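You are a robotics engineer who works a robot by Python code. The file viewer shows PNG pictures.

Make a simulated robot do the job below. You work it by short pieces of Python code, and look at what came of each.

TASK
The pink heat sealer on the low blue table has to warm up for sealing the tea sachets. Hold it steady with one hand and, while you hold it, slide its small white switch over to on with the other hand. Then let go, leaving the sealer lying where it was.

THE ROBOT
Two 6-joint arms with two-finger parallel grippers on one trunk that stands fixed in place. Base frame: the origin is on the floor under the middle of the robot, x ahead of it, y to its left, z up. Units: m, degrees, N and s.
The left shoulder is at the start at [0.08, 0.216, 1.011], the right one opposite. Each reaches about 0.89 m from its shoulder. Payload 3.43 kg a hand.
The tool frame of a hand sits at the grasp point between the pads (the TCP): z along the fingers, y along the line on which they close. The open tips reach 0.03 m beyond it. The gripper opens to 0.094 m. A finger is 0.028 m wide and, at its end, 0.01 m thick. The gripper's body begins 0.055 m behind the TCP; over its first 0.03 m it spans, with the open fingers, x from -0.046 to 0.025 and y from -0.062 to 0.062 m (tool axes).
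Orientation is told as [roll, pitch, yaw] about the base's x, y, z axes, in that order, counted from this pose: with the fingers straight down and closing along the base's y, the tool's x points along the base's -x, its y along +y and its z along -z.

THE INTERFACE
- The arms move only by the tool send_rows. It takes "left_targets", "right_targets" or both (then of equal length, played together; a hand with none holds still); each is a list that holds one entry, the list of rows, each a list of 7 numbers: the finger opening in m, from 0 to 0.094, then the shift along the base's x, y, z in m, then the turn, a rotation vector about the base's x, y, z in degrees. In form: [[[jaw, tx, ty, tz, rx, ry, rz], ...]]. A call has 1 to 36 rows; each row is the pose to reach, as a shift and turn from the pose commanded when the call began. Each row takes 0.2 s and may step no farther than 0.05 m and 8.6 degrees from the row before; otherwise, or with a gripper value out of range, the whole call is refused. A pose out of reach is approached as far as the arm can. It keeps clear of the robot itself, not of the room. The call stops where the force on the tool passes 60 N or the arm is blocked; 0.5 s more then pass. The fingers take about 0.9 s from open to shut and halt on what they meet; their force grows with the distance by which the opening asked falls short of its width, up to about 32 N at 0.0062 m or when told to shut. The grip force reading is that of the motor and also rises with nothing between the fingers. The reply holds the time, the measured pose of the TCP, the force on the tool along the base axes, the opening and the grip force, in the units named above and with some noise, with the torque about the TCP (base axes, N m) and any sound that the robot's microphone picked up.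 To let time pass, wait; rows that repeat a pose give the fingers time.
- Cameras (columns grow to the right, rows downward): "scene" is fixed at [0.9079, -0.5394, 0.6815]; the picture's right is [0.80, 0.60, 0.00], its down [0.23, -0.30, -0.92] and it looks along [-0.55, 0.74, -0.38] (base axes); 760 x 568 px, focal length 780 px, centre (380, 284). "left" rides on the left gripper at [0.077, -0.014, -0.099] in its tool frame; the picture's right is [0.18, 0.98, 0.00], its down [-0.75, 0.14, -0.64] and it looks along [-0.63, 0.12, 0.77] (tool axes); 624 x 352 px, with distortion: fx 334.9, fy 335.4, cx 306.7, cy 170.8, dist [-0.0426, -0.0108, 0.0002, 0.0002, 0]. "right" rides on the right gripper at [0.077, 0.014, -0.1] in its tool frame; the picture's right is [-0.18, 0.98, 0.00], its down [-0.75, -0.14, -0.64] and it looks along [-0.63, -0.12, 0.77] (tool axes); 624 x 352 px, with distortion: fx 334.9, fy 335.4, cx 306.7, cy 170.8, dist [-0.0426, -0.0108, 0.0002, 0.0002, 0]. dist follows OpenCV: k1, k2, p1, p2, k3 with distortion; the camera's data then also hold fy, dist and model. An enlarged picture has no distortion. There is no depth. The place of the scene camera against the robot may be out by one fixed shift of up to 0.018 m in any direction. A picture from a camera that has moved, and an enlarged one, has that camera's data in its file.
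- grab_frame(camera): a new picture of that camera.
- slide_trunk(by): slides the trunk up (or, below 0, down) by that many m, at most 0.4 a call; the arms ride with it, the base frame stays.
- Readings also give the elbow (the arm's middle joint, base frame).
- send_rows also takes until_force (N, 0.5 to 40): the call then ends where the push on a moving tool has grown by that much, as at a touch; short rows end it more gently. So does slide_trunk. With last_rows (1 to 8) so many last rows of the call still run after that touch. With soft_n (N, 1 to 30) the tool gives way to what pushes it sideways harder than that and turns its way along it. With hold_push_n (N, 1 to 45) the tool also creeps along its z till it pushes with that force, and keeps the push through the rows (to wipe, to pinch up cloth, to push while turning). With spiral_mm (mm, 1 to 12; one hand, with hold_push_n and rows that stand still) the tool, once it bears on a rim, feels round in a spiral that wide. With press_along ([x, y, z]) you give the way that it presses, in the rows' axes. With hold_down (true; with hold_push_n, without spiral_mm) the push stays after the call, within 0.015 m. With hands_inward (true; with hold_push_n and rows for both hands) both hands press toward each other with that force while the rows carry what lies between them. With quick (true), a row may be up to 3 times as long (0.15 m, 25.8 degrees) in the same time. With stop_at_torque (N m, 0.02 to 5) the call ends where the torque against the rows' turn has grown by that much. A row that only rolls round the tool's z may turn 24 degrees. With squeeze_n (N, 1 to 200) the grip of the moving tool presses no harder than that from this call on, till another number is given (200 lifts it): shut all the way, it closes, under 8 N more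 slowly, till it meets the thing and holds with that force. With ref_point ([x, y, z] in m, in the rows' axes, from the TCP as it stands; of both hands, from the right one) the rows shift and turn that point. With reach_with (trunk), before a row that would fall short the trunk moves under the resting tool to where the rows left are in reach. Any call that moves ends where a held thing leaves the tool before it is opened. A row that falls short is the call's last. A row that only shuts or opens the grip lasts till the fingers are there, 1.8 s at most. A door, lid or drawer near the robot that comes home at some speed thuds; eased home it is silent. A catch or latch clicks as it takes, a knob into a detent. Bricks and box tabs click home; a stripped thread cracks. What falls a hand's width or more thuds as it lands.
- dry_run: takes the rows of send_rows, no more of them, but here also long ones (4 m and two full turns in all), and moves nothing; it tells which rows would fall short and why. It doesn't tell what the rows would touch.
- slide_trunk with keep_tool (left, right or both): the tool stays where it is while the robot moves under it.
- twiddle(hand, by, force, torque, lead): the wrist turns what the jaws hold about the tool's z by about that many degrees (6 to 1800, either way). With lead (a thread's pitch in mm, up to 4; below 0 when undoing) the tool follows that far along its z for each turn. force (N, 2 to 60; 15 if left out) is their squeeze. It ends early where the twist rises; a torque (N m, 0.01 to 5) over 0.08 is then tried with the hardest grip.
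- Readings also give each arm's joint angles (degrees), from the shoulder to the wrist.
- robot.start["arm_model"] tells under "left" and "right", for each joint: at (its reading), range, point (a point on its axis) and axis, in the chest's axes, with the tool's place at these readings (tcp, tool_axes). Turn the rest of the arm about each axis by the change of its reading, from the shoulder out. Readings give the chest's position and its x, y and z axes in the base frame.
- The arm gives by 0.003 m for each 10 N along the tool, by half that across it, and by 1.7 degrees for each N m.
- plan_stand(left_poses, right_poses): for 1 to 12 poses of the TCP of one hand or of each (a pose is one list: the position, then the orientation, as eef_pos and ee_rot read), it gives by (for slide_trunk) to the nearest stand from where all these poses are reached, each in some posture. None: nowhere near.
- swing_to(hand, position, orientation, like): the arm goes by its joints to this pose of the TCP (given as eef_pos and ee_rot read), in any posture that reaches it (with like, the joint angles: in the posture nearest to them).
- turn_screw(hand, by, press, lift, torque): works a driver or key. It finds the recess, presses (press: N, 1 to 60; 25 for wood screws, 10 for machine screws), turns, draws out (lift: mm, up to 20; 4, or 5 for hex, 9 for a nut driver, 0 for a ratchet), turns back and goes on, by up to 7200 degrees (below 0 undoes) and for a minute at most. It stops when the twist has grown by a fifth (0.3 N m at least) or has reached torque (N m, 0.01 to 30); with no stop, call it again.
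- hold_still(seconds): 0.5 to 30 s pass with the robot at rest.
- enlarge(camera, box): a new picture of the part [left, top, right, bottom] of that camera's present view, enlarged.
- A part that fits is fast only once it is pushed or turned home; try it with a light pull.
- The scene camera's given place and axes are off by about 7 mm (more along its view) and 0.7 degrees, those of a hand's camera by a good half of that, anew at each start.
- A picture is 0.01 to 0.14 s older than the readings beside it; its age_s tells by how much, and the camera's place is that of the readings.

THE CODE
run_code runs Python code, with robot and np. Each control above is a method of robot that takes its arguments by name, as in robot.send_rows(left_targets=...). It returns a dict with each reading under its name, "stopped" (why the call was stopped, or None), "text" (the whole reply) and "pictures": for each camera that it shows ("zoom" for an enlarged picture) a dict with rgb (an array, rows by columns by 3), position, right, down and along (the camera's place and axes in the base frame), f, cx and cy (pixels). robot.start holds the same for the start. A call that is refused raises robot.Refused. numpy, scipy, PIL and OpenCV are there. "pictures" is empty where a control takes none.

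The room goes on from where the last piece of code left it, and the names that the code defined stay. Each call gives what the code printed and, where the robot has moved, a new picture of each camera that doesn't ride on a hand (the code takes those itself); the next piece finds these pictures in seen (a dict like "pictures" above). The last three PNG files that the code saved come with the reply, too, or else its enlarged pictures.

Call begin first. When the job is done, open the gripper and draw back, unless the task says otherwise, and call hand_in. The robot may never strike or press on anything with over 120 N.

Request:
begin()

```text
The code runs in /workdir/runs/start0.
t: 0.0
left_eef_pos: [0.5118, 0.1908, 0.5682]
left_ee_rot: [0.0, 0.1, 0.0]
left_force: [-0.5, 0.9, -0.6]
left_ft_torque: [0.01, 0.0, 0.01]
left_gripper_width: 0.094
left_grasp_force: 0.0
left_joint angles: [-3.3, 14.9, 0.0, 100.0, 0.0, -114.9, 3.3]
left_elbow: [0.2107, 0.2099, 0.6717]
right_eef_pos: [0.5195, -0.2287, 0.5645]
right_ee_rot: [0.1, 0.0, 0.0]
right_force: [1.0, 1.1, -0.2]
right_ft_torque: [0.01, -0.02, -0.03]
right_gripper_width: 0.0937
right_grasp_force: 0.1
right_joint angles: [1.7, 15.7, 0.0, 98.2, 0.0, -113.9, -1.7]
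right_elbow: [0.2131, -0.2188, 0.6709]
trunk travel left (down, up): [-0.342, 0.498]
chest position: [0.0007, -0.0001, 1.0136]
chest axes: [[1.0, 0.0, -0.0002], [0.0, 1.0, 0.0], [0.0002, 0.0, 1.0]]
at 0 s; pictures: scene
```

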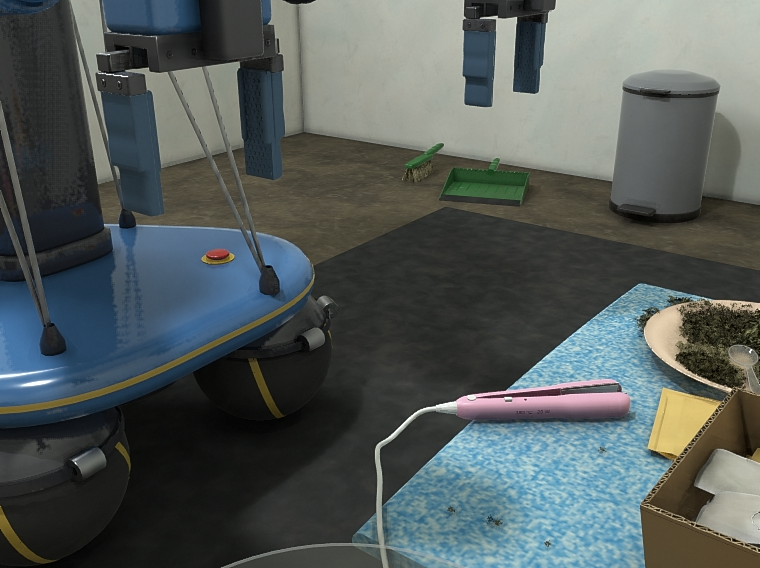

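```python
from PIL import Image
print({k:v for k,v in robot.start.items() if k not in ('pictures','text')})
def save(p,name):
    Image.fromarray(p['rgb']).save(name)
def info(p): print({k:(np.round(v,4).tolist() if not isinstance(v,str) else v) for k,v in p.items() if k!='rgb'})
info(robot.start['pictures']['scene'])
L0=robot.grab_frame(camera='left')['pictures']['left'];info(L0);save(L0,'l.png')
R0=robot.grab_frame(camera='right')['pictures']['right'];info(R0);save(R0,'r.png')
Z0=robot.enlarge(camera='scene',box=[420,330,660,480])['pictures']['zoom'];info(Z0);save(Z0,'z.png')
```

```text
{'stopped': None, 't': 0.0, 'left_eef_pos': [0.5118, 0.1908, 0.5682], 'left_ee_rot': [0.0, 0.1, 0.0], 'left_force': [-0.5, 0.9, -0.6], 'left_ft_torque': [0.01, 0.0, 0.01], 'left_gripper_width': 0.094, 'left_grasp_force': 0.0, 'left_joint angles': [-3.3, 14.9, 0.0, 100.0, 0.0, -114.9, 3.3], 'left_elbow': [0.2107, 0.2099, 0.6717], 'right_eef_pos': [0.5195, -0.2287, 0.5645], 'right_ee_rot': [0.1, 0.0, 0.0], 'right_force': [1.0, 1.1, -0.2], 'right_ft_torque': [0.01, -0.02, -0.03], 'right_gripper_width': 0.0937, 'right_grasp_force': 0.1, 'right_joint angles': [1.7, 15.7, 0.0, 98.2, 0.0, -113.9, -1.7], 'right_elbow': [0.2131, -0.2188, 0.6709], 'trunk travel left (down, up)': [-0.342, 0.498], 'chest position': [0.0007, -0.0001, 1.0136], 'chest axes': [[1.0, 0.0, -0.0002], [0.0, 1.0, 0.0], [0.0002, 0.0, 1.0]], 'arm_model': {'left': {'at': [-3.3, 14.89, 0.0, 99.98, 0.0, -114.87, 3.3], 'range': [[-107.0, 107.0], [-66.0, 124.0], [0.0, 0.0], [2.0, 147.0], [-164.0, 164.0], [-115.0, 115.0], [-172.0, 172.0]], 'point': [[0.0797, 0.2156, 0.0991], [0.0798, 0.2156, -0.0028], [0.1077, 0.214, -0.1078], [0.2086, 0.2082, -0.3435], [0.3161, 0.202, -0.3343], [0.5117, 0.1907, -0.2434], [0.5117, 0.1907, -0.3134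]], 'axis': [[-0.0002, 0.0, 1.0], [-0.0576, -0.9983, 0.0], [0.0, 0.0, 0.0], [-0.0576, -0.9983, 0.0], [-0.9056, 0.0523, -0.4208], [-0.0576, -0.9983, -0.0001], [-0.0002, 0.0, 1.0]], 'slides': [False, False, False, False, False, False, False], 'tcp': [0.5117, 0.1907, -0.4484], 'tool_axes': [[-1.0, 0.0, -0.0002], [0.0, 1.0, 0.0], [0.0002, 0.0, -1.0]]}, 'right': {'at': [1.71, 15.72, 0.0, 98.15, -0.01, -113.87, -1.72], 'range': [[-107.0, 107.0], [-66.0, 124.0], [0.0, 0.0], [2.0, 147.0], [-164.0, 164.0], [-115.0, 115.0], [-172.0, 172.0]], 'point': [[0.0797, -0.2156, 0.0991], [0.0798, -0.2156, -0.0028], [0.1092, -0.2165, -0.1074], [0.2136, -0.2196, -0.3416], [0.3214, -0.2228, -0.3343], [0.5188, -0.2287, -0.2469], [0.5188, -0.2287, -0.3169]], 'axis': [[0.0002, 0.0, -1.0], [-0.0298, -0.9996, 0.0], [0.0, 0.0, 0.0], [-0.0298, -0.9996, 0.0], [0.914, -0.0273, 0.4049], [-0.0299, -0.9996, 0.0002], [0.0003, -0.0002, -1.0]], 'slides': [False, False, False, False, False, False, False], 'tcp': [0.5189, -0.2288, -0.4519], 'tool_axes': [[-1.0, 0.0, -0.0003], [0.0, 1.0, -0.0002], [0.0003, -0.0002, -1.0]]}}}
{'position': [0.9079, -0.5394, 0.6815], 'right': [0.8003, 0.5997, 0.0], 'down': [0.228, -0.3042, -0.9249], 'along': [-0.5546, 0.7402, -0.3801], 'f': 780.3, 'cx': 380.0, 'cy': 284.0, 'age_s': 0.109}
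{'position': [0.4358, 0.1757, 0.6682], 'right': [-0.1833, 0.983, -0.0006], 'down': [0.7536, 0.1409, 0.6421], 'along': [0.6312, 0.1173, -0.7666], 'f': 334.9, 'cx': 306.7, 'cy': 170.8, 'fy': 335.4, 'dist': [-0.0426, -0.0108, 0.0002, 0.0002, 0.0], 'model': 'radial', 'age_s': 0.104}
{'position': [0.4415, -0.2142, 0.665], 'right': [0.1839, 0.9829, 0.0003], 'down': [0.7537, -0.1412, 0.6418], 'along': [0.6309, -0.1178, -0.7669], 'f': 334.9, 'cx': 306.7, 'cy': 170.8, 'fy': 335.4, 'dist': [-0.0426, -0.0108, 0.0002, 0.0002, 0.0], 'model': 'radial', 'age_s': 0.097}
{'position': [0.9079, -0.5394, 0.6815], 'right': [0.8003, 0.5997, 0.0], 'down': [0.228, -0.3042, -0.9249], 'along': [-0.5546, 0.7402, -0.3801], 'f': 2470.9, 'cx': -126.7, 'cy': -99.2, 'age_s': 0.109}
at 0 s; pictures: l.png, r.png, z.png
```

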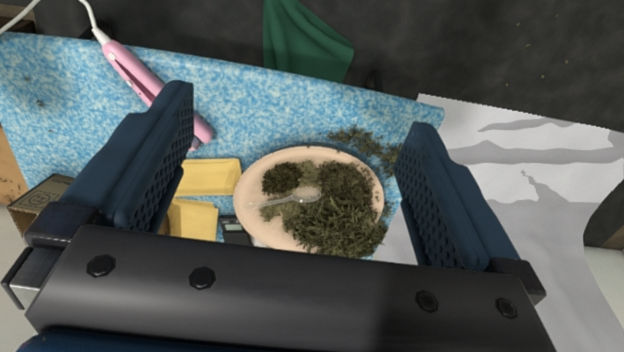

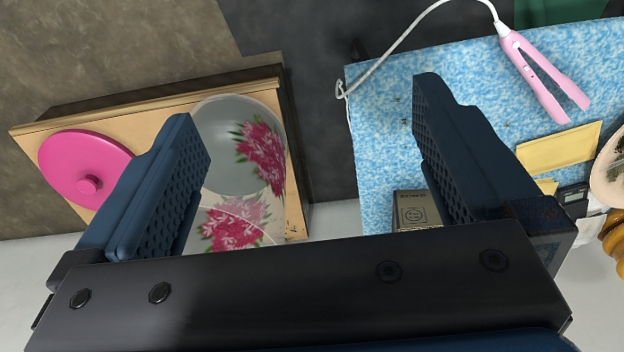

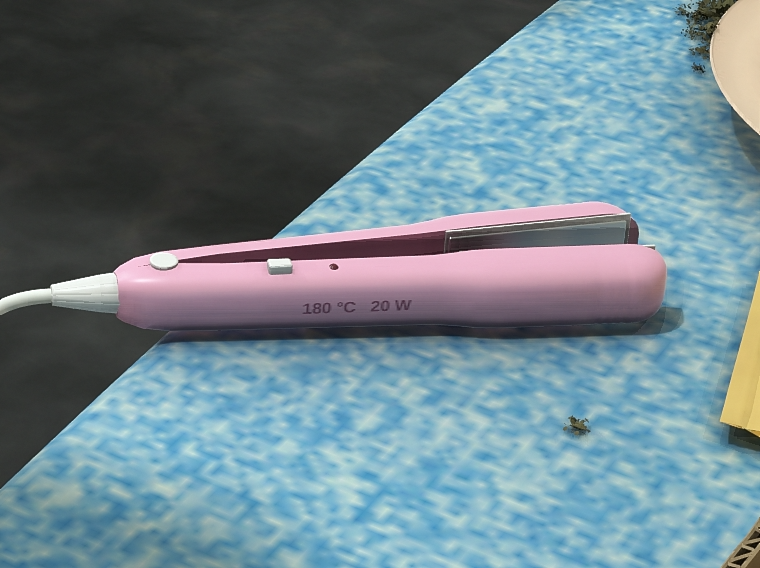

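```python
Z1=robot.enlarge(camera='scene',box=[450,365,560,435])['pictures']['zoom'];info(Z1);save(Z1,'z1.png')
Z2=robot.enlarge(camera='right',box=[470,10,620,140])['pictures']['zoom'];info(Z2);save(Z2,'z2.png')
Z3=robot.enlarge(camera='left',box=[75,15,235,165])['pictures']['zoom'];info(Z3);save(Z3,'z3.png')
```

```text
{'position': [0.9079, -0.5394, 0.6815], 'right': [0.8003, 0.5997, 0.0], 'down': [0.228, -0.3042, -0.9249], 'along': [-0.5546, 0.7402, -0.3801], 'f': 5391.1, 'cx': -483.6, 'cy': -517.5, 'age_s': 0.109}
{'position': [0.4415, -0.2142, 0.665], 'right': [0.1839, 0.9829, 0.0003], 'down': [0.7537, -0.1412, 0.6418], 'along': [0.6309, -0.1178, -0.7669], 'f': 825.4, 'cx': -243.9, 'cy': 426.7, 'age_s': 0.097}
{'position': [0.4358, 0.1757, 0.6682], 'right': [-0.1833, 0.983, -0.0006], 'down': [0.7536, 0.1409, 0.6421], 'along': [0.6312, 0.1173, -0.7666], 'f': 751.7, 'cx': 663.0, 'cy': 363.2, 'age_s': 0.104}
at 0 s; pictures: z1.png, z2.png, z3.png
```

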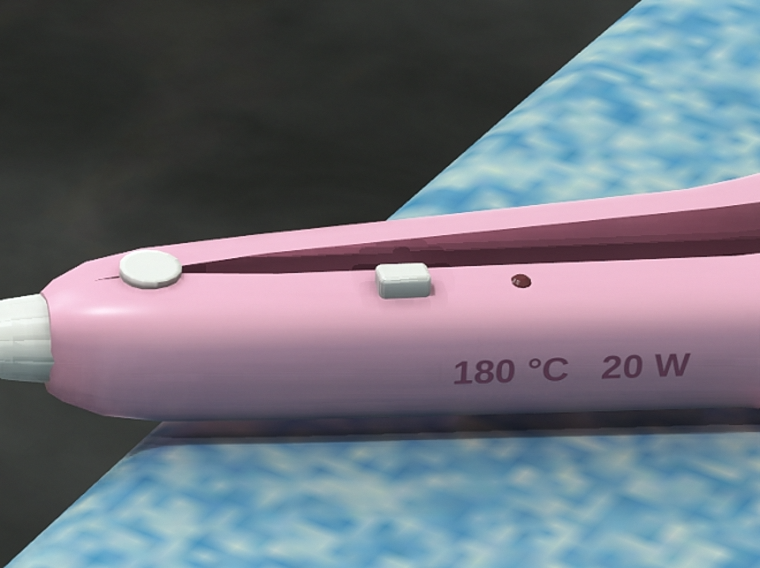

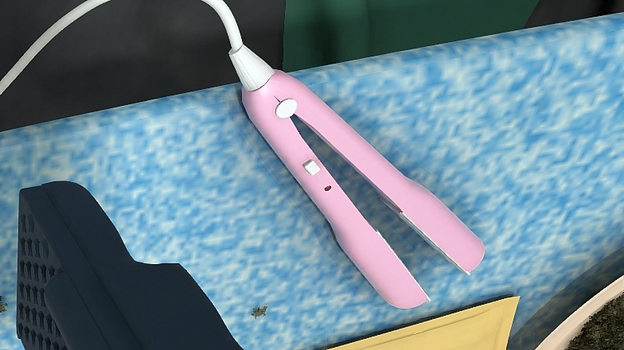

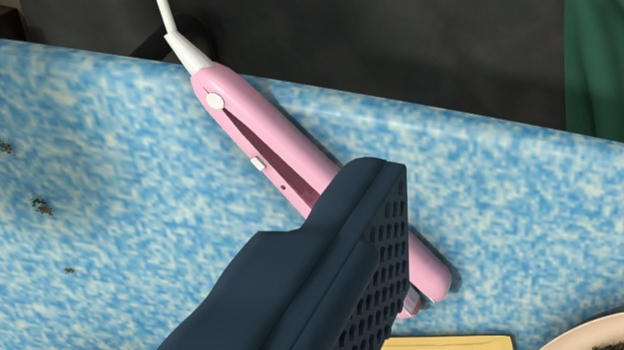

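```python
import cv2
def ray(p,u,v):
    if 'dist' in p and p.get('dist') is not None:
        K=np.array([[p['f'],0,p['cx']],[0,p.get('fy',p['f']),p['cy']],[0,0,1]])
        x,y=cv2.undistortPoints(np.array([[[u,v]]],float),K,np.array(p['dist'],float))[0,0]
    else:
        x=(u-p['cx'])/p['f'];y=(v-p['cy'])/p['f']
    d=np.array(p['along'])+x*np.array(p['right'])+y*np.array(p['down'])
    return np.array(p['position'],float),d/np.linalg.norm(d)
def tri(*obs):
    A=np.zeros((3,3));b=np.zeros(3);rs=[]
    for p,u,v in obs:
        o,d=ray(p,u,v);M=np.eye(3)-np.outer(d,d);A+=M;b+=M@o;rs.append((o,M))
    X=np.linalg.solve(A,b)
    return np.round(X,4),[round(float(np.linalg.norm(M@(X-o))),4) for o,M in rs]
def onz(p,u,v,z):
    o,d=ray(p,u,v);return np.round(o+d*(z-o[2])/d[2],4)
def proj(p,X):
    d=np.array(X)-np.array(p['position']);z=d@np.array(p['along'])
    x=d@np.array(p['right'])/z;y=d@np.array(p['down'])/z
    if p.get('dist') is not None:
        k1,k2,p1,p2,k3=p['dist'];r2=x*x+y*y;s=1+k1*r2+k2*r2*r2
        x,y=x*s+2*p1*x*y+p2*(r2+2*x*x),y*s+p1*(r2+2*y*y)+2*p2*x*y
    return np.array([p['cx']+p['f']*x,p['cy']+p.get('fy',p['f'])*y])
for n,a,b,c in [('hinge',(150,268),(286,108),(215,101)),('switch',(403,271),(312,167),(258,162)),('lamp',(521,281),(328,188),(283,187))]:
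    print(n,tri((Z1,*a),(Z2,*b),(Z3,*c)),tri((Z2,*b),(Z3,*c)))
```

```text
hinge (array([ 0.6055, -0.0093,  0.3159]), [0.0088, 0.0093, 0.0008]) (array([ 0.6068, -0.0128,  0.3065]), [0.0031, 0.0031])
switch (array([0.6337, 0.0067, 0.3175]), [0.009, 0.0091, 0.0007]) (array([0.6354, 0.0035, 0.3081]), [0.0028, 0.0028])
lamp (array([0.6461, 0.0165, 0.316 ]), [0.0085, 0.0088, 0.0006]) (array([0.6479, 0.0138, 0.3072]), [0.0029, 0.0029])
at 0 s; pictures: none, as the robot has not moved
```

```python
from scipy.spatial.transform import Rotation as Rot
R00=np.diag([-1.,1,-1])
def Rof(rpy): return Rot.from_euler('xyz',rpy,degrees=True).as_matrix()@R00
def rpyof(R): return Rot.from_matrix(R@R00).as_euler('xyz',degrees=True)
S=dict(robot.start)
JAW={'left':0.094,'right':0.094}
def upd(r,show=True):
    global S
    S={**S,**{k:v for k,v in r.items() if k!='pictures'}}
    if show:
        print('t',r.get('t'),'stopped',r.get('stopped'))
        for h in ('left','right'):
            print(' ',h,S[h+'_eef_pos'],S[h+'_ee_rot'],'F',S[h+'_force'],'T',S[h+'_ft_torque'],'w',S[h+'_gripper_width'],'g',S[h+'_grasp_force'],'q',S[h+'_joint angles'])
        print('  chest',S['chest position'],[ (k,r[k]) for k in r if 'sound' in k or 'heard' in k])
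    return r
def pose(h): return np.array(S[h+'_eef_pos']),Rof(S[h+'_ee_rot'])
def mkrows(h,pos=None,rpy=None,jaw=None,step=0.03,astep=6,n=None):
    p,R=pose(h)
    d=np.zeros(3) if pos is None else np.array(pos)-p
    rv=np.zeros(3) if rpy is None else Rot.from_matrix(Rof(rpy)@R.T).as_rotvec(degrees=True)
    if n is None: n=int(max(1,np.ceil(np.linalg.norm(d)/step),np.ceil(np.linalg.norm(rv)/astep)))
    j=JAW[h] if jaw is None else jaw
    return [[j,*map(float,d*(i+1)/n),*map(float,rv*(i+1)/n)] for i in range(n)]
def go(h,pos=None,rpy=None,jaw=None,step=0.03,astep=6,show=True,**kw):
    rows=mkrows(h,pos,rpy,jaw,step,astep)
    if jaw is not None: JAW[h]=jaw
    return upd(robot.send_rows(**{h+'_targets':[rows]},**kw),show)
def dry(h,pos=None,rpy=None):
    print(robot.dry_run(**{h+'_targets':[mkrows(h,pos,rpy)]})['text'])
def grab(c,name=None):
    p=robot.grab_frame(camera=c)['pictures'][c]
    if name: save(p,name)
    return p
def zoom(c,box,name=None):
    p=robot.enlarge(camera=c,box=[int(b) for b in box])['pictures']['zoom']
    if name: save(p,name)
    return p
for lp in ([0.70,0.05,0.32,0,0,32],[0.70,0.05,0.32,0,0,-148],[0.72,0.06,0.32,0,0,-148],[0.72,0.06,0.32,0,10,-148]):
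    print(lp,robot.plan_stand(left_poses=[lp],right_poses=[[0.62,0.0,0.33,0,-30,32]])['text'])
dry('right',[0.60,-0.03,0.42],[0,0,30])
for n,a,b in [('neartip',(428,300),None),('fartip',(468,274),None),('back',(258,80),None)]:
    print(n,onz(Z2,*a,0.305))
```

```text
[0.7, 0.05, 0.32, 0, 0, 32] by: None
[0.7, 0.05, 0.32, 0, 0, -148] by: None
[0.72, 0.06, 0.32, 0, 0, -148] by: None
[0.72, 0.06, 0.32, 0, 10, -148] by: None
every row is in reach
neartip [0.7182 0.0787 0.305 ]
fartip [0.7058 0.0932 0.305 ]
back [ 0.5895 -0.0269  0.305 ]
at 0 s; pictures: scene
```

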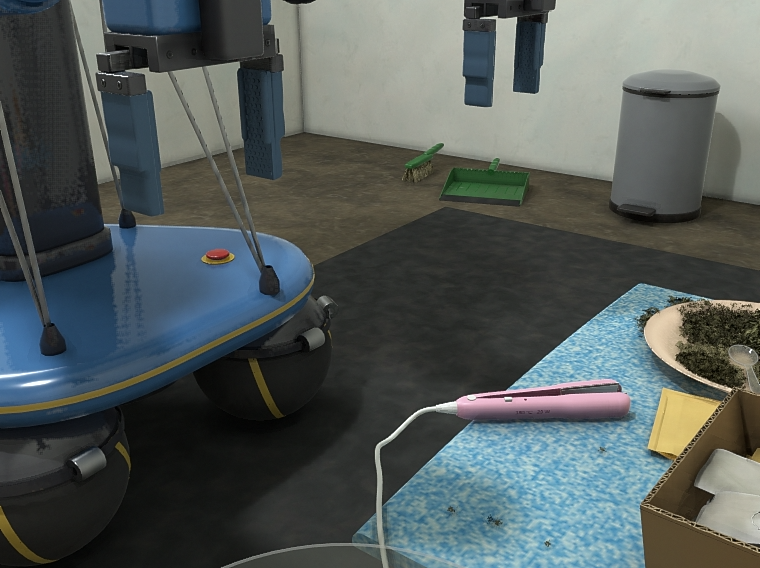

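```python
def ps(l=None,r=None):
    kw={}
    if l is not None: kw['left_poses']=[list(map(float,l))]
    if r is not None: kw['right_poses']=[list(map(float,r))]
    return robot.plan_stand(**kw)['text']
def rpy_tilt(yaw,pitch=0,roll=0):
    return np.round(rpyof((Rot.from_euler('z',yaw,degrees=True)*Rot.from_euler('y',pitch,degrees=True)*Rot.from_euler('x',roll,degrees=True)).as_matrix()@R00),2).tolist()
for lp in ([0.70,0.05,0.32,0,0,32],[0.70,0.05,0.32,0,0,-148],[0.68,0.05,0.32,0,0,-148],[0.66,0.03,0.32,0,0,-148],[0.70,0.05,0.32,0,10,-148],[0.70,0.05,0.32,0,-10,-148],[0.6,-0.02,0.32,0,-45,35],[0.6,-0.02,0.32,0,-20,35]):
    print('L',lp,ps(l=lp))
for rp in ([0.62,0,0.33,0,-30,32],[0.62,0,0.33,0,0,32],[0.62,0,0.33,0,-15,32],[0.62,0,0.33,0,-45,32],[0.62,0,0.33,0,15,32]):
    print('R',rp,ps(r=rp))
```

```text
L [0.7, 0.05, 0.32, 0, 0, 32] by: None
L [0.7, 0.05, 0.32, 0, 0, -148] by: None
L [0.68, 0.05, 0.32, 0, 0, -148] by: -0.3
L [0.66, 0.03, 0.32, 0, 0, -148] by: -0.3
L [0.7, 0.05, 0.32, 0, 10, -148] by: -0.3
L [0.7, 0.05, 0.32, 0, -10, -148] by: None
L [0.6, -0.02, 0.32, 0, -45, 35] by: -0.3
L [0.6, -0.02, 0.32, 0, -20, 35] by: -0.3
R [0.62, 0, 0.33, 0, -30, 32] by: -0.3
R [0.62, 0, 0.33, 0, 0, 32] by: -0.3
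R [0.62, 0, 0.33, 0, -15, 32] by: -0.3
R [0.62, 0, 0.33, 0, -45, 32] by: -0.3
R [0.62, 0, 0.33, 0, 15, 32] by: None
at 0 s; pictures: scene
```

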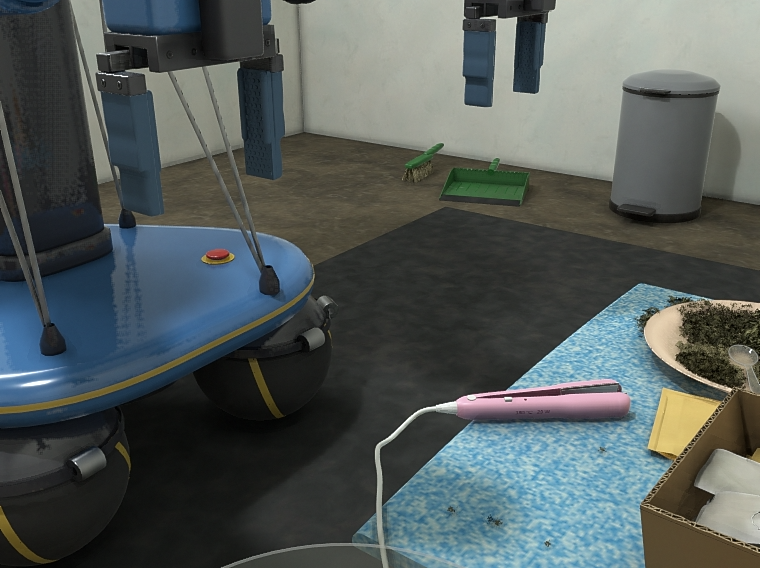

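```python
upd(robot.slide_trunk(by=-0.10))
dry('right',[0.63,-0.02,0.41],[0,0,35])
```

```text
t 1.8 stopped None
  left [0.5117, 0.1904, 0.4702] [0.0, 0.1, 0.0] F [0.3, 0.9, -0.2] T [0.0, -0.01, -0.04] w 0.094 g 0.0 q [-3.3, 15.0, 0.0, 100.0, 0.0, -115.0, 3.3]
  right [0.5193, -0.2294, 0.4675] [0.1, 0.0, 0.0] F [-0.4, -0.3, -0.3] T [0.03, -0.01, 0.02] w 0.0937 g 0.1 q [1.7, 15.8, 0.0, 98.2, 0.0, -114.0, -1.7]
  chest [-0.0012, 0.0012, 0.9152] []
every row is in reach
at 2 s; pictures: scene
```

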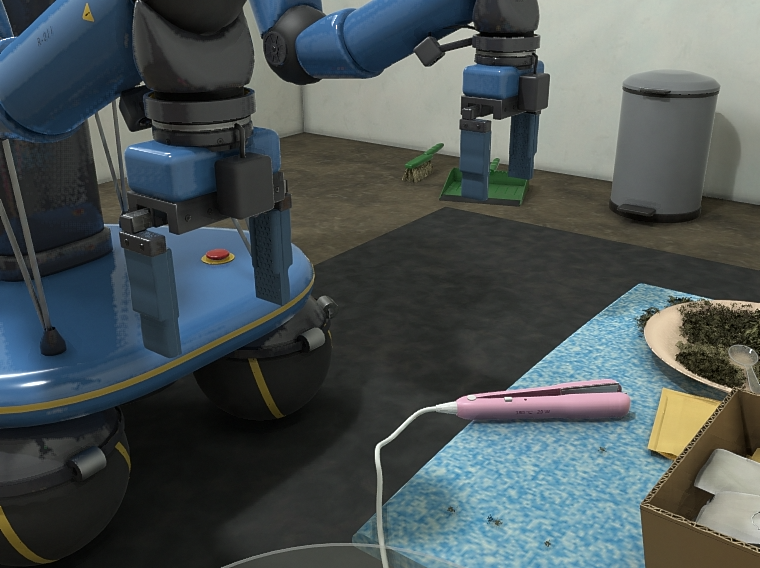

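```python
go('right',[0.60,-0.02,0.40],[0,0,35])
R1=grab('right','r.png');info(R1)
c=proj(R1,[0.635,0.004,0.308]);print(c)
Z4=zoom('right',[c[0]-70,c[1]-50,c[0]+70,c[1]+50],'z.png')
```

```text
t 4.4 stopped None
  left [0.5129, 0.19, 0.469] [0.0, 0.1, 0.0] F [-0.5, 0.6, 1.6] T [-0.01, -0.02, 0.02] w 0.094 g 0.2 q [-3.3, 14.9, 0.0, 100.0, 0.0, -115.0, 3.3]
  right [0.5999, -0.0177, 0.3989] [-0.1, 0.2, 35.1] F [0.2, 0.2, 0.7] T [0.01, 0.01, -0.03] w 0.0937 g 0.0 q [-20.8, 35.0, 0.0, 55.2, -0.2, -90.3, -14.2]
  chest [-0.0009, 0.0012, 0.9151] []
{'position': [0.527, -0.051, 0.4985], 'right': [-0.4142, 0.9102, -0.004], 'down': [0.6986, 0.3207, 0.6397], 'along': [0.5834, 0.2621, -0.7687], 'f': 334.9, 'cx': 306.7, 'cy': 170.8, 'fy': 335.4, 'dist': [-0.0426, -0.0108, 0.0002, 0.0002, 0.0], 'model': 'radial', 'age_s': 0.095}
[315.80394653 127.72156652]
at 4 s; pictures: scene, r.png, z.png
```

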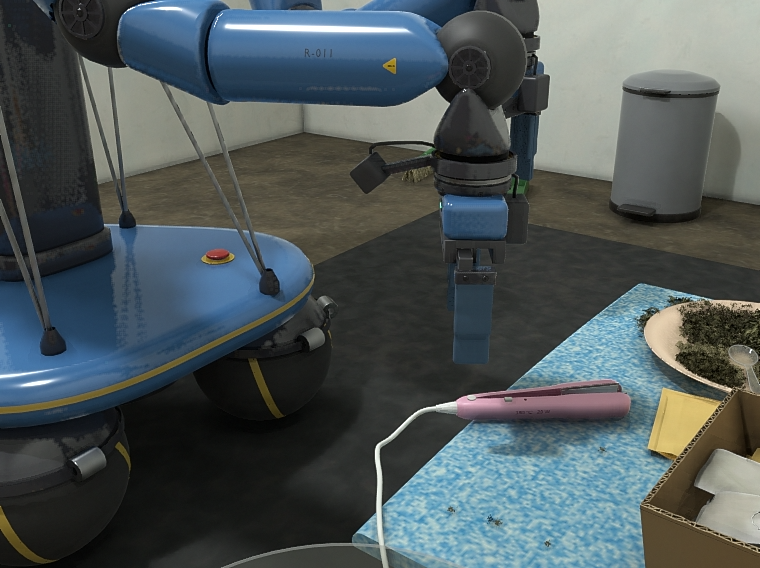

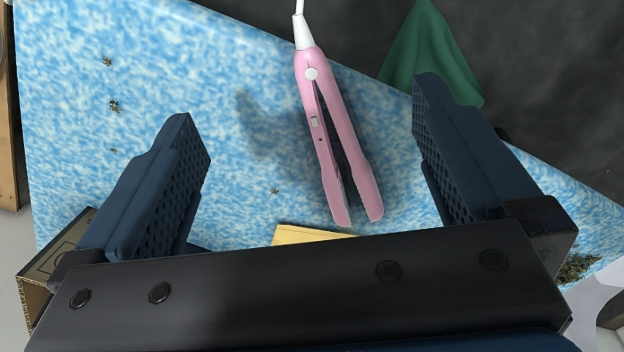

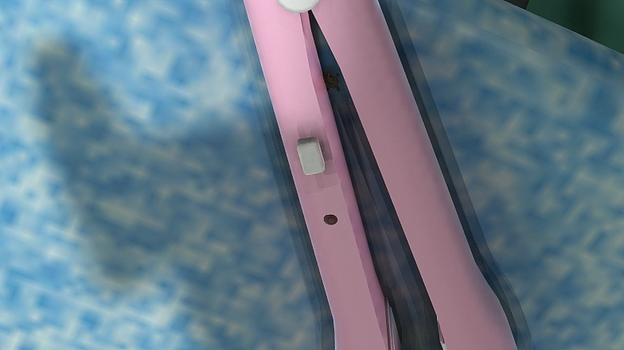

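```python
Z4b=zoom('right',[250,20,420,240],'z0.png')
go('right',[0.615,-0.01,0.355],[0,-15,35])
R2=grab('right','r.png');info(R2)
c=proj(R2,[0.635,0.004,0.308]);print(c)
Z5=zoom('right',[c[0]-60,c[1]-45,c[0]+60,c[1]+35],'z.png')
```

```text
t 5.5 stopped None
  left [0.5129, 0.19, 0.4691] [0.0, 0.1, 0.0] F [-0.8, -0.2, 0.1] T [-0.01, -0.04, 0.02] w 0.094 g 0.1 q [-3.3, 14.9, 0.0, 100.0, 0.0, -115.0, 3.3]
  right [0.6157, -0.0116, 0.3525] [-0.2, -15.3, 35.1] F [0.1, 0.1, 0.4] T [-0.04, 0.02, -0.02] w 0.0937 g 0.0 q [-19.5, 28.8, 0.0, 56.2, 4.2, -70.3, -16.6]
  chest [-0.001, 0.0013, 0.9152] []
{'position': [0.5241, -0.0573, 0.4296], 'right': [-0.4195, 0.9065, 0.0467], 'down': [0.5367, 0.2062, 0.8182], 'along': [0.732, 0.3683, -0.573], 'f': 334.9, 'cx': 306.7, 'cy': 170.8, 'fy': 335.4, 'dist': [-0.0426, -0.0108, 0.0002, 0.0002, 0.0], 'model': 'radial', 'age_s': 0.088}
[313.19636511 118.00254996]
at 5 s; pictures: scene, z0.png, r.png, z.png
```

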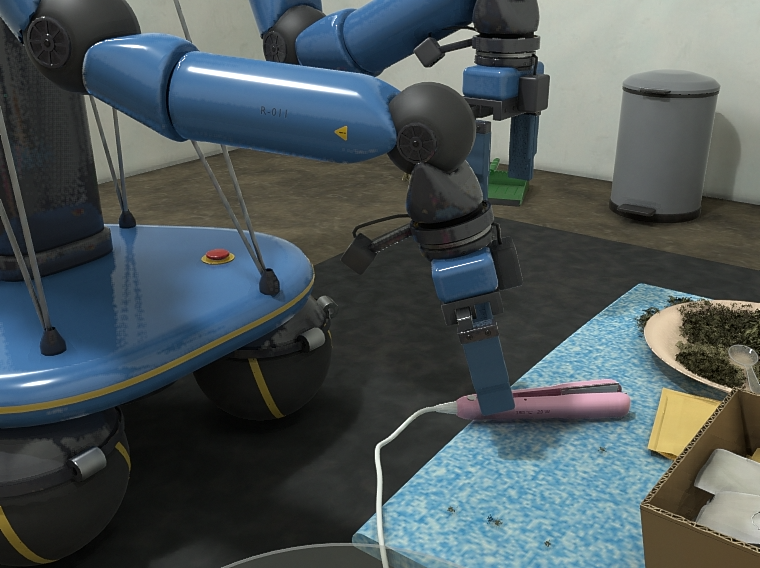

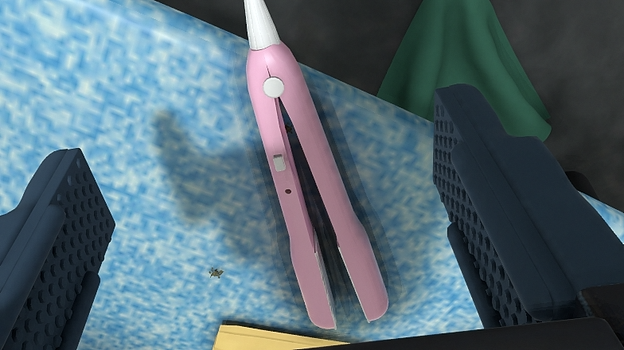

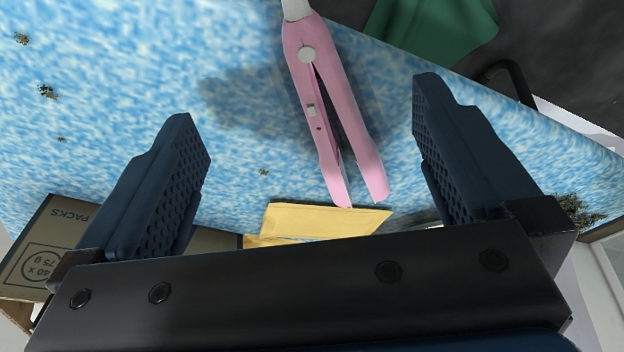

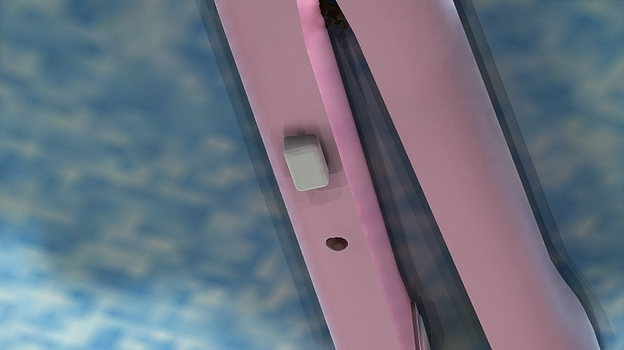

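```python
Z5b=zoom('right',[240,0,420,220],'z.png')
print('lamp',tri((Z2,328,188),(Z4,330,219),(Z5,337,243)),tri((Z4,330,219),(Z5,337,243)),tri((Z3,283,187),(Z4,330,219),(Z5,337,243),(Z2,328,188)))
print('sw',tri((Z2,312,167),(Z4,311,158),(Z5,309,168)))
print('hinge',tri((Z2,286,108),(Z4b,274,87),(R2,306,54)))
print('crumb',tri((Z2,259,312),(Z4b,216,272),(R2,264,172)))
print('crumb2',tri((R0,404,121),(R1,114,105),(R2,48,91)))
```

```text
lamp (array([0.6439, 0.012 , 0.3061]), [0.0015, 0.0007, 0.0008]) (array([0.6439, 0.0118, 0.3051]), [0.0001, 0.0001]) (array([0.6471, 0.0133, 0.3043]), [0.005, 0.0025, 0.0019, 0.0016])
sw (array([0.6313, 0.0018, 0.3081]), [0.0009, 0.0004, 0.0006])
hinge (array([ 0.6019, -0.0149,  0.3078]), [0.0008, 0.0003, 0.0008])
crumb (array([0.7235, 0.0069, 0.2843]), [0.0018, 0.0014, 0.0004])
crumb2 (array([ 0.6925, -0.1309,  0.2842]), [0.0014, 0.001, 0.0006])
at 5 s; pictures: z.png
```

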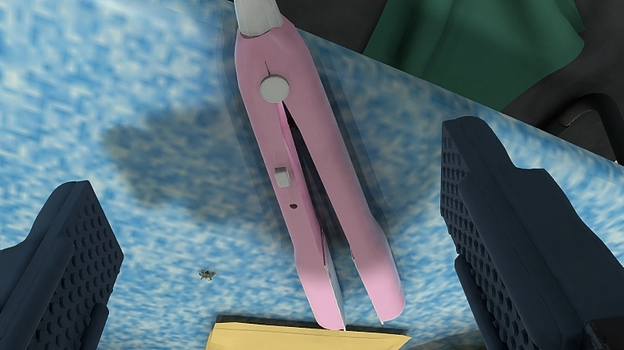

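```python
def ortho(p,z,org,ang,s=(-0.05,0.17),t=(-0.06,0.06),res=0.00025):
    u=np.array([np.cos(np.radians(ang)),np.sin(np.radians(ang)),0]);n=np.array([-u[1],u[0],0])
    ss=np.arange(s[0],s[1],res);tt=np.arange(t[1],t[0],-res)
    SS,TT=np.meshgrid(ss,tt)
    X=np.array([org[0],org[1],z])+SS[...,None]*u+TT[...,None]*n
    uv=proj(p,X.reshape(-1,3)).reshape(2,*SS.shape).astype(np.float32)
    im=cv2.remap(p['rgb'],uv[0],uv[1],cv2.INTER_CUBIC).copy()
    for a in np.arange(np.ceil(s[0]*100),s[1]*100):
        x=int(round((a/100-s[0])/res));cv2.line(im,(x,0),(x,8),(255,255,0),1);cv2.putText(im,str(int(a)),(x-5,20),0,0.35,(255,255,0))
    for a in np.arange(np.ceil(t[0]*100),t[1]*100):
        y=int(round((t[1]-a/100)/res));cv2.line(im,(0,y),(8,y),(255,255,0),1);cv2.putText(im,str(int(a)),(10,y+4),0,0.35,(255,255,0))
    return im
H=np.array([0.6019,-0.0149,0.3078])
a=ortho(Z4b,0.306,H,39,t=(-0.04,0.05));b=ortho(Z4b,0.295,H,39,t=(-0.04,0.05));c=ortho(Z2,0.306,H,39,t=(-0.04,0.05))
Image.fromarray(np.vstack([a,b,c])).save('o.png')
```

```text
at 5 s; pictures: o.png
```

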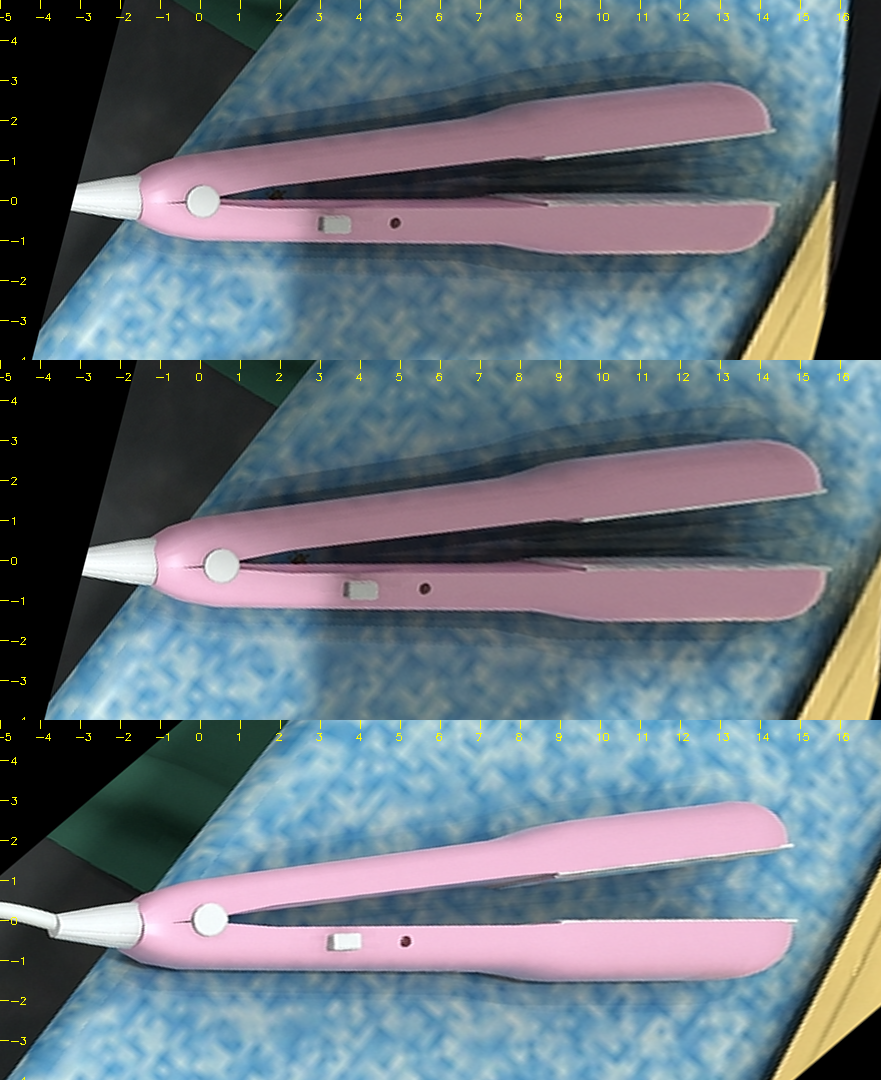

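```python
u=np.array([np.cos(np.radians(39)),np.sin(np.radians(39)),0]);nn=np.array([-u[1],u[0],0])
def P(s,t,z): return np.array([H[0],H[1],z])+s*u+t*nn
def st(X): d=np.array(X)-H; return np.round([d@u,d@nn,X[2]],4)
go('right',[0.60,-0.03,0.42],[0,-20,35],show=False)
go('right',[0.57,-0.12,0.46],[0,-45,39],jaw=0.0)
dry('left',[0.66,0.12,0.56],[0,0,-137.3])
```

```text
t 8.0 stopped None
  left [0.5129, 0.19, 0.469] [0.0, 0.1, 0.0] F [-1.1, 0.3, 0.4] T [0.01, 0.02, 0.01] w 0.094 g 0.0 q [-3.3, 14.9, 0.0, 100.0, 0.0, -114.9, 3.3]
  right [0.571, -0.1182, 0.4601] [0.4, -45.2, 38.2] F [1.5, -0.1, 0.6] T [-0.02, 0.02, 0.01] w 0.0003 g 25.0 q [-0.9, 3.9, 0.0, 101.8, 27.7, -69.5, -38.8]
  chest [-0.0009, 0.0013, 0.9151] []
left hand would fall short: row 4, 5, 6, 7, 8, 9, 10, 11, 12, 13, 14 (row 4: joint 5 at its end (1 is at the shoulder); short by 0.005 m and 3.0 degrees; another posture of the arm reaches the last pose; with reach_with the robot looks for a place from which the rows are in reach)
at 8 s; pictures: scene
```

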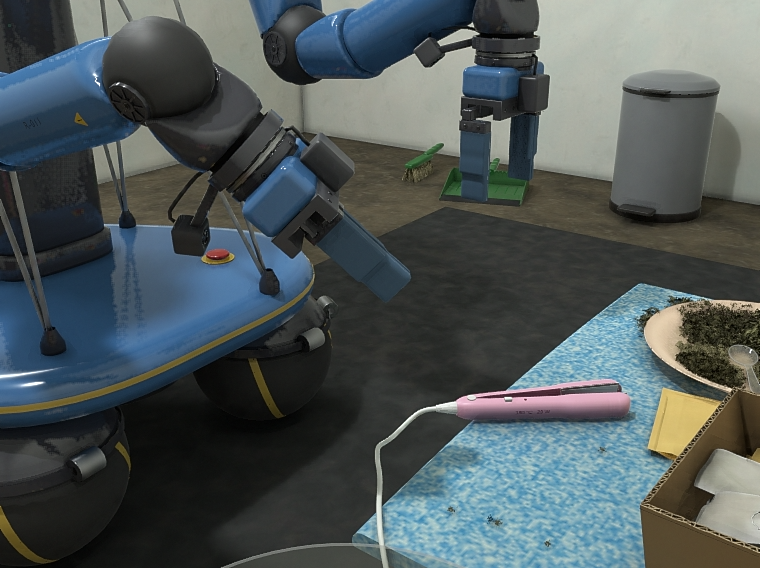

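```python
go('left',[0.62,0.16,0.47],[0,0,0],show=False)
dry('left',[0.675,0.075,0.55],[0,0,-137.3])
go('left',[0.675,0.075,0.55],[0,0,-137.3])
L1=grab('left','l.png')
zoom('scene',[300,190,460,320],'z.png');
```

```text
every row is in reach
t 15.0 stopped None
  left [0.675, 0.0747, 0.5503] [0.1, -0.3, -137.2] F [0.2, -0.3, -0.1] T [0.01, -0.05, 0.0] w 0.094 g 0.1 q [-13.2, 48.5, 0.0, 57.6, 0.2, -106.2, -124.1]
  right [0.571, -0.1182, 0.4598] [0.4, -45.0, 38.3] F [0.4, -0.5, 0.0] T [-0.05, -0.04, -0.01] w 0.0003 g 24.5 q [-0.9, 3.9, 0.0, 101.7, 27.6, -69.5, -38.7]
  chest [-0.0009, 0.0011, 0.9151] []
at 15 s; pictures: scene, l.png, z.png
```

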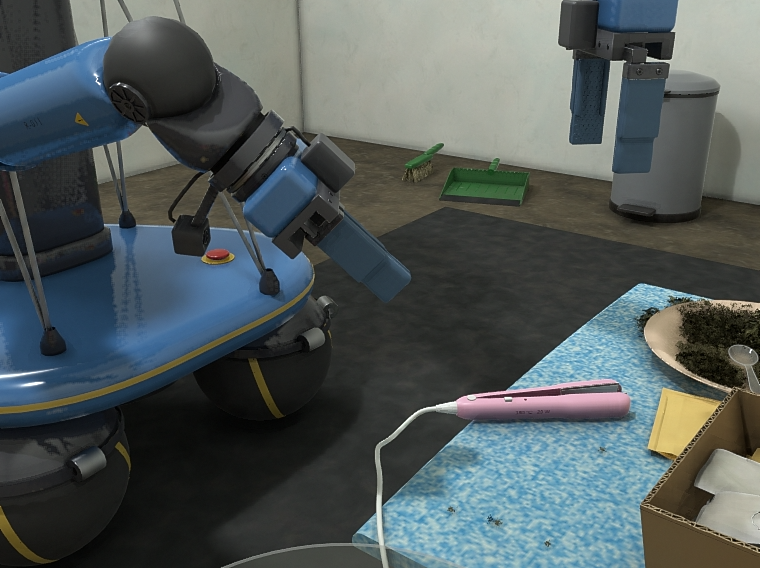

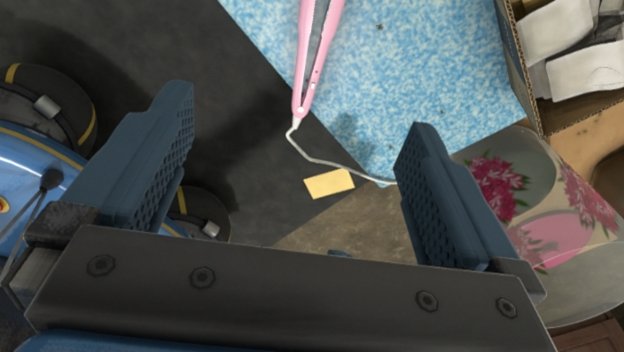

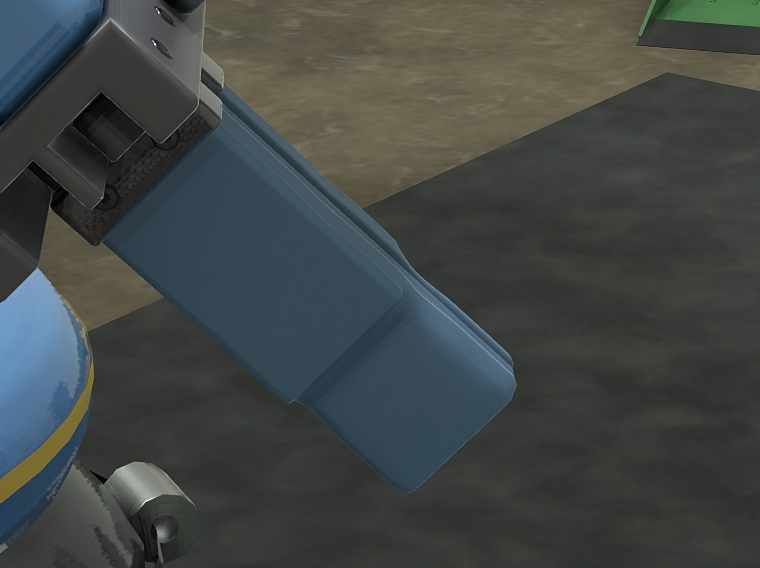

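```python
upd(robot.slide_trunk(by=-0.17,keep_tool='right'))
L2=grab('left','l.png');info(L2)
```

```text
t 18.1 stopped None
  left [0.6742, 0.0756, 0.3804] [0.2, -0.2, -137.3] F [0.0, -0.4, 0.1] T [0.01, 0.01, 0.01] w 0.094 g 0.0 q [-13.2, 48.5, 0.0, 57.8, 0.3, -106.3, -123.9]
  right [0.5715, -0.1187, 0.4602] [0.5, -45.1, 38.6] F [0.8, -0.3, 1.0] T [-0.03, 0.0, -0.01] w 0.0003 g 25.4 q [-0.7, 15.1, 0.0, 120.6, 26.4, -96.7, -25.6]
  chest [-0.0012, -0.0002, 0.7449] []
{'position': [0.7219, 0.1397, 0.4803], 'right': [0.8025, -0.5967, 0.0012], 'down': [-0.4572, -0.6136, 0.6438], 'along': [-0.3833, -0.5172, -0.7652], 'f': 334.9, 'cx': 306.7, 'cy': 170.8, 'fy': 335.4, 'dist': [-0.0426, -0.0108, 0.0002, 0.0002, 0.0], 'model': 'radial', 'age_s': 0.087}
at 18 s; pictures: scene, l.png
```

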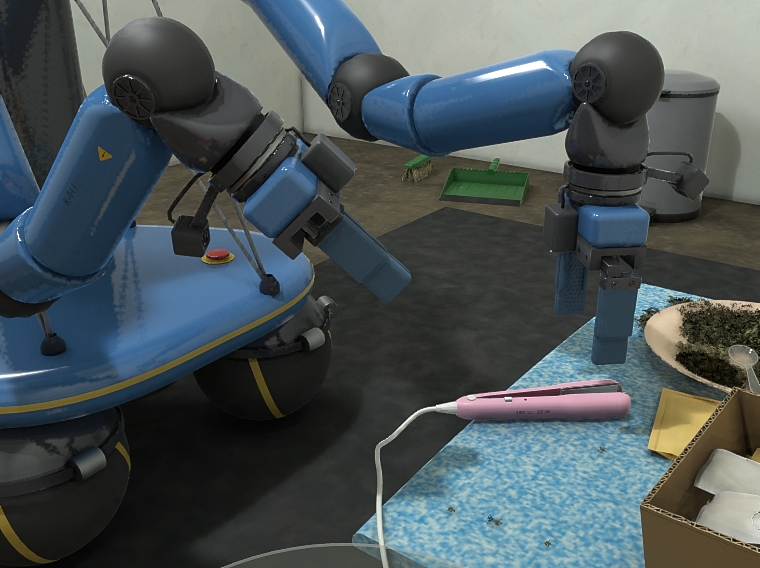

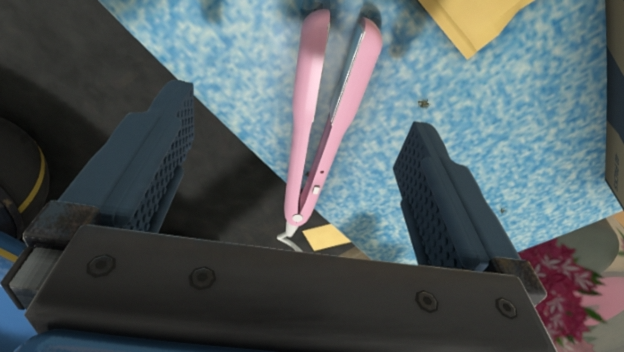

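```python
print(S['left_elbow'],S['right_elbow'])
Z6=zoom('left',[250,0,430,240],'z.png')
a=ortho(Z6,0.306,H,39,t=(-0.04,0.05));b=ortho(Z4b,0.306,H,39,t=(-0.04,0.05))
Image.fromarray(np.vstack([a,b])).save('o.png')
print(P(0.105,0.006,0.318))
dry('left',P(0.105,0.006,0.318),[0,0,-137.3])
dry('left',P(0.115,0.007,0.318),[0,0,-137.3])
```

```text
[0.3683, 0.1489, 0.5267] [0.2096, -0.2124, 0.4016]
[0.6797244  0.05584152 0.318     ]
every row is in reach
every row is in reach
at 18 s; pictures: scene, z.png, o.png
```

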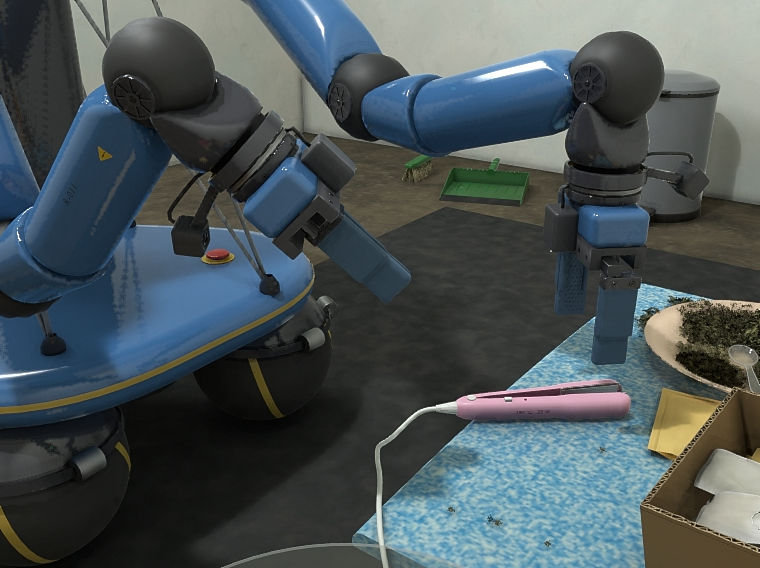

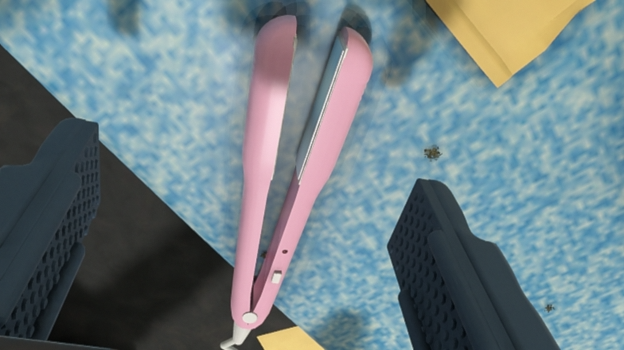

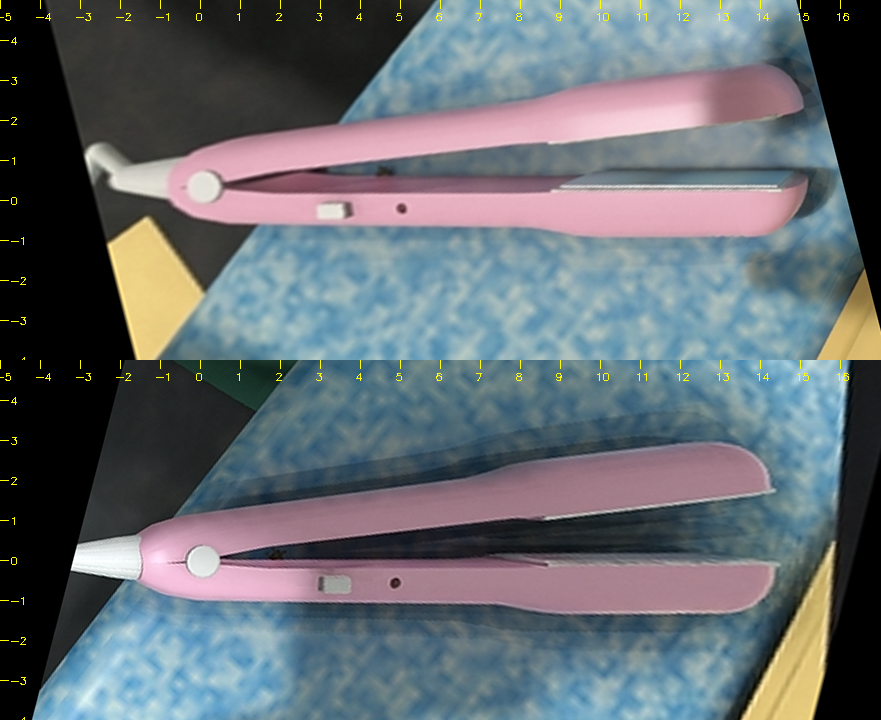

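```python
def overlay(p,pts,name=None):
    im=p['rgb'].copy()
    for X in pts:
        q=proj(p,X);cv2.drawMarker(im,(int(round(q[0])),int(round(q[1]))),(255,0,0),cv2.MARKER_CROSS,9,1)
    if name: Image.fromarray(im).save(name)
    return im
def tips(p0,R,w): return [p0+R@np.array([x,y*w/2,0.03]) for x in (-.014,.014) for y in (-1,1)]
p0,R=pose('left')
Z7=zoom('left',[160,60,460,200])
a=overlay(Z7,tips(p0,R,0.094))
b=overlay(Z5b,tips(np.array([0.6157,-0.0116,0.3525]),Rof([-0.2,-15.3,35.1]),0.0937))
im=Image.fromarray(np.vstack([a,b]));im.resize((im.width*3//2,im.height*3//2),Image.LANCZOS).save('o.png')
```

```text
at 18 s; pictures: o.png
```

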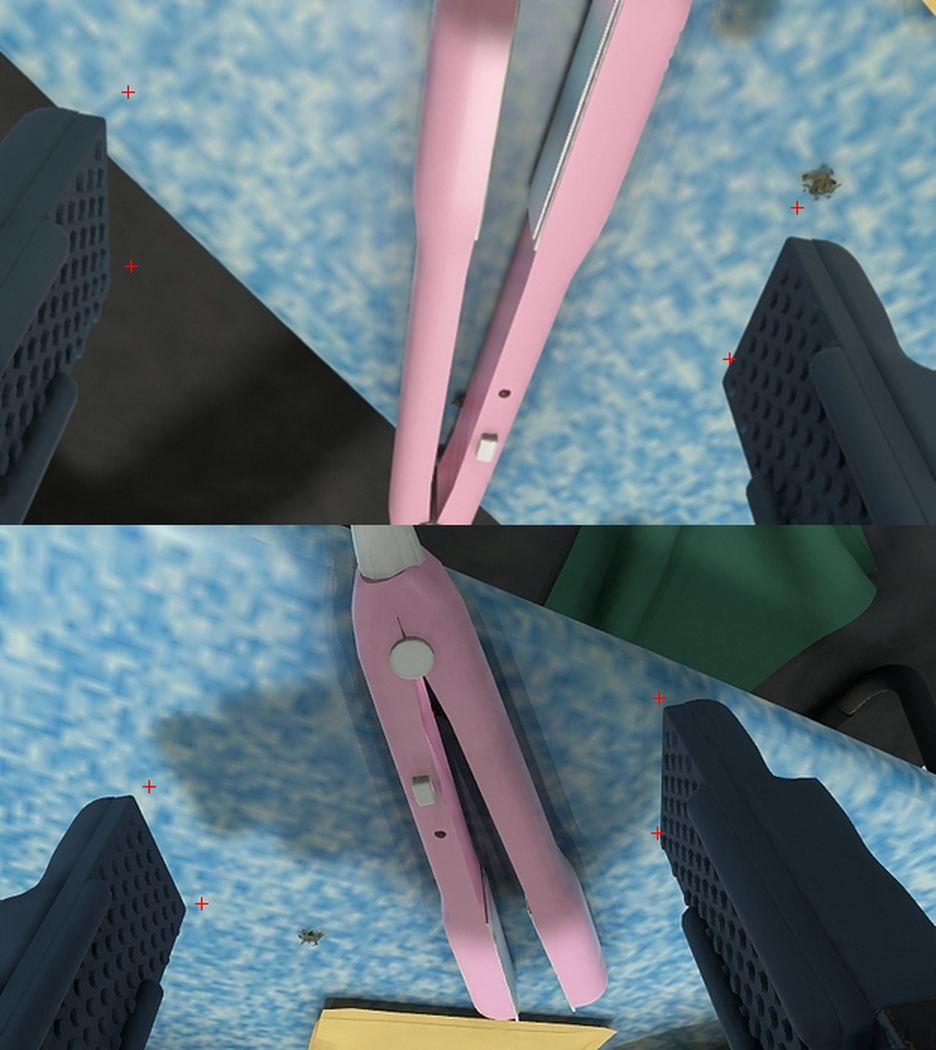

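```python
G=P(0.108,0.0085,0.319)
go('left',[G[0],G[1],0.355],[0,0,-137.3],jaw=0.066)
go('left',G,[0,0,-137.3],step=0.006,until_force=5)
L3=grab('left','l.png')
Zs=zoom('scene',[440,310,660,450],'z.png')
```

```text
t 19.1 stopped None
  left [0.6822, 0.0588, 0.3559] [-0.5, -0.2, -137.2] F [-0.8, 0.3, -0.7] T [-0.02, 0.01, 0.0] w 0.0659 g 0.0 q [-14.6, 50.7, 0.0, 49.1, -0.1, -100.2, -122.6]
  right [0.5715, -0.1187, 0.4596] [0.5, -45.1, 38.6] F [-0.3, 0.0, 0.4] T [0.0, 0.0, 0.01] w 0.0003 g 24.8 q [-0.7, 15.1, 0.0, 120.6, 26.3, -96.7, -25.6]
  chest [-0.0011, -0.0003, 0.7449] []
t 21.0 stopped None
  left [0.6793, 0.061, 0.3189] [-0.1, 0.2, -137.2] F [0.0, 0.5, -0.4] T [-0.05, -0.01, 0.0] w 0.0659 g 0.1 q [-14.6, 49.3, 0.0, 44.9, -0.1, -94.1, -122.6]
  right [0.572, -0.1194, 0.461] [0.5, -45.1, 38.6] F [-0.6, -0.6, -0.7] T [0.03, -0.02, 0.02] w 0.0003 g 24.9 q [-0.7, 15.1, 0.0, 120.5, 26.3, -96.7, -25.6]
  chest [-0.0011, -0.0002, 0.7449] []
at 21 s; pictures: scene, l.png, z.png
```

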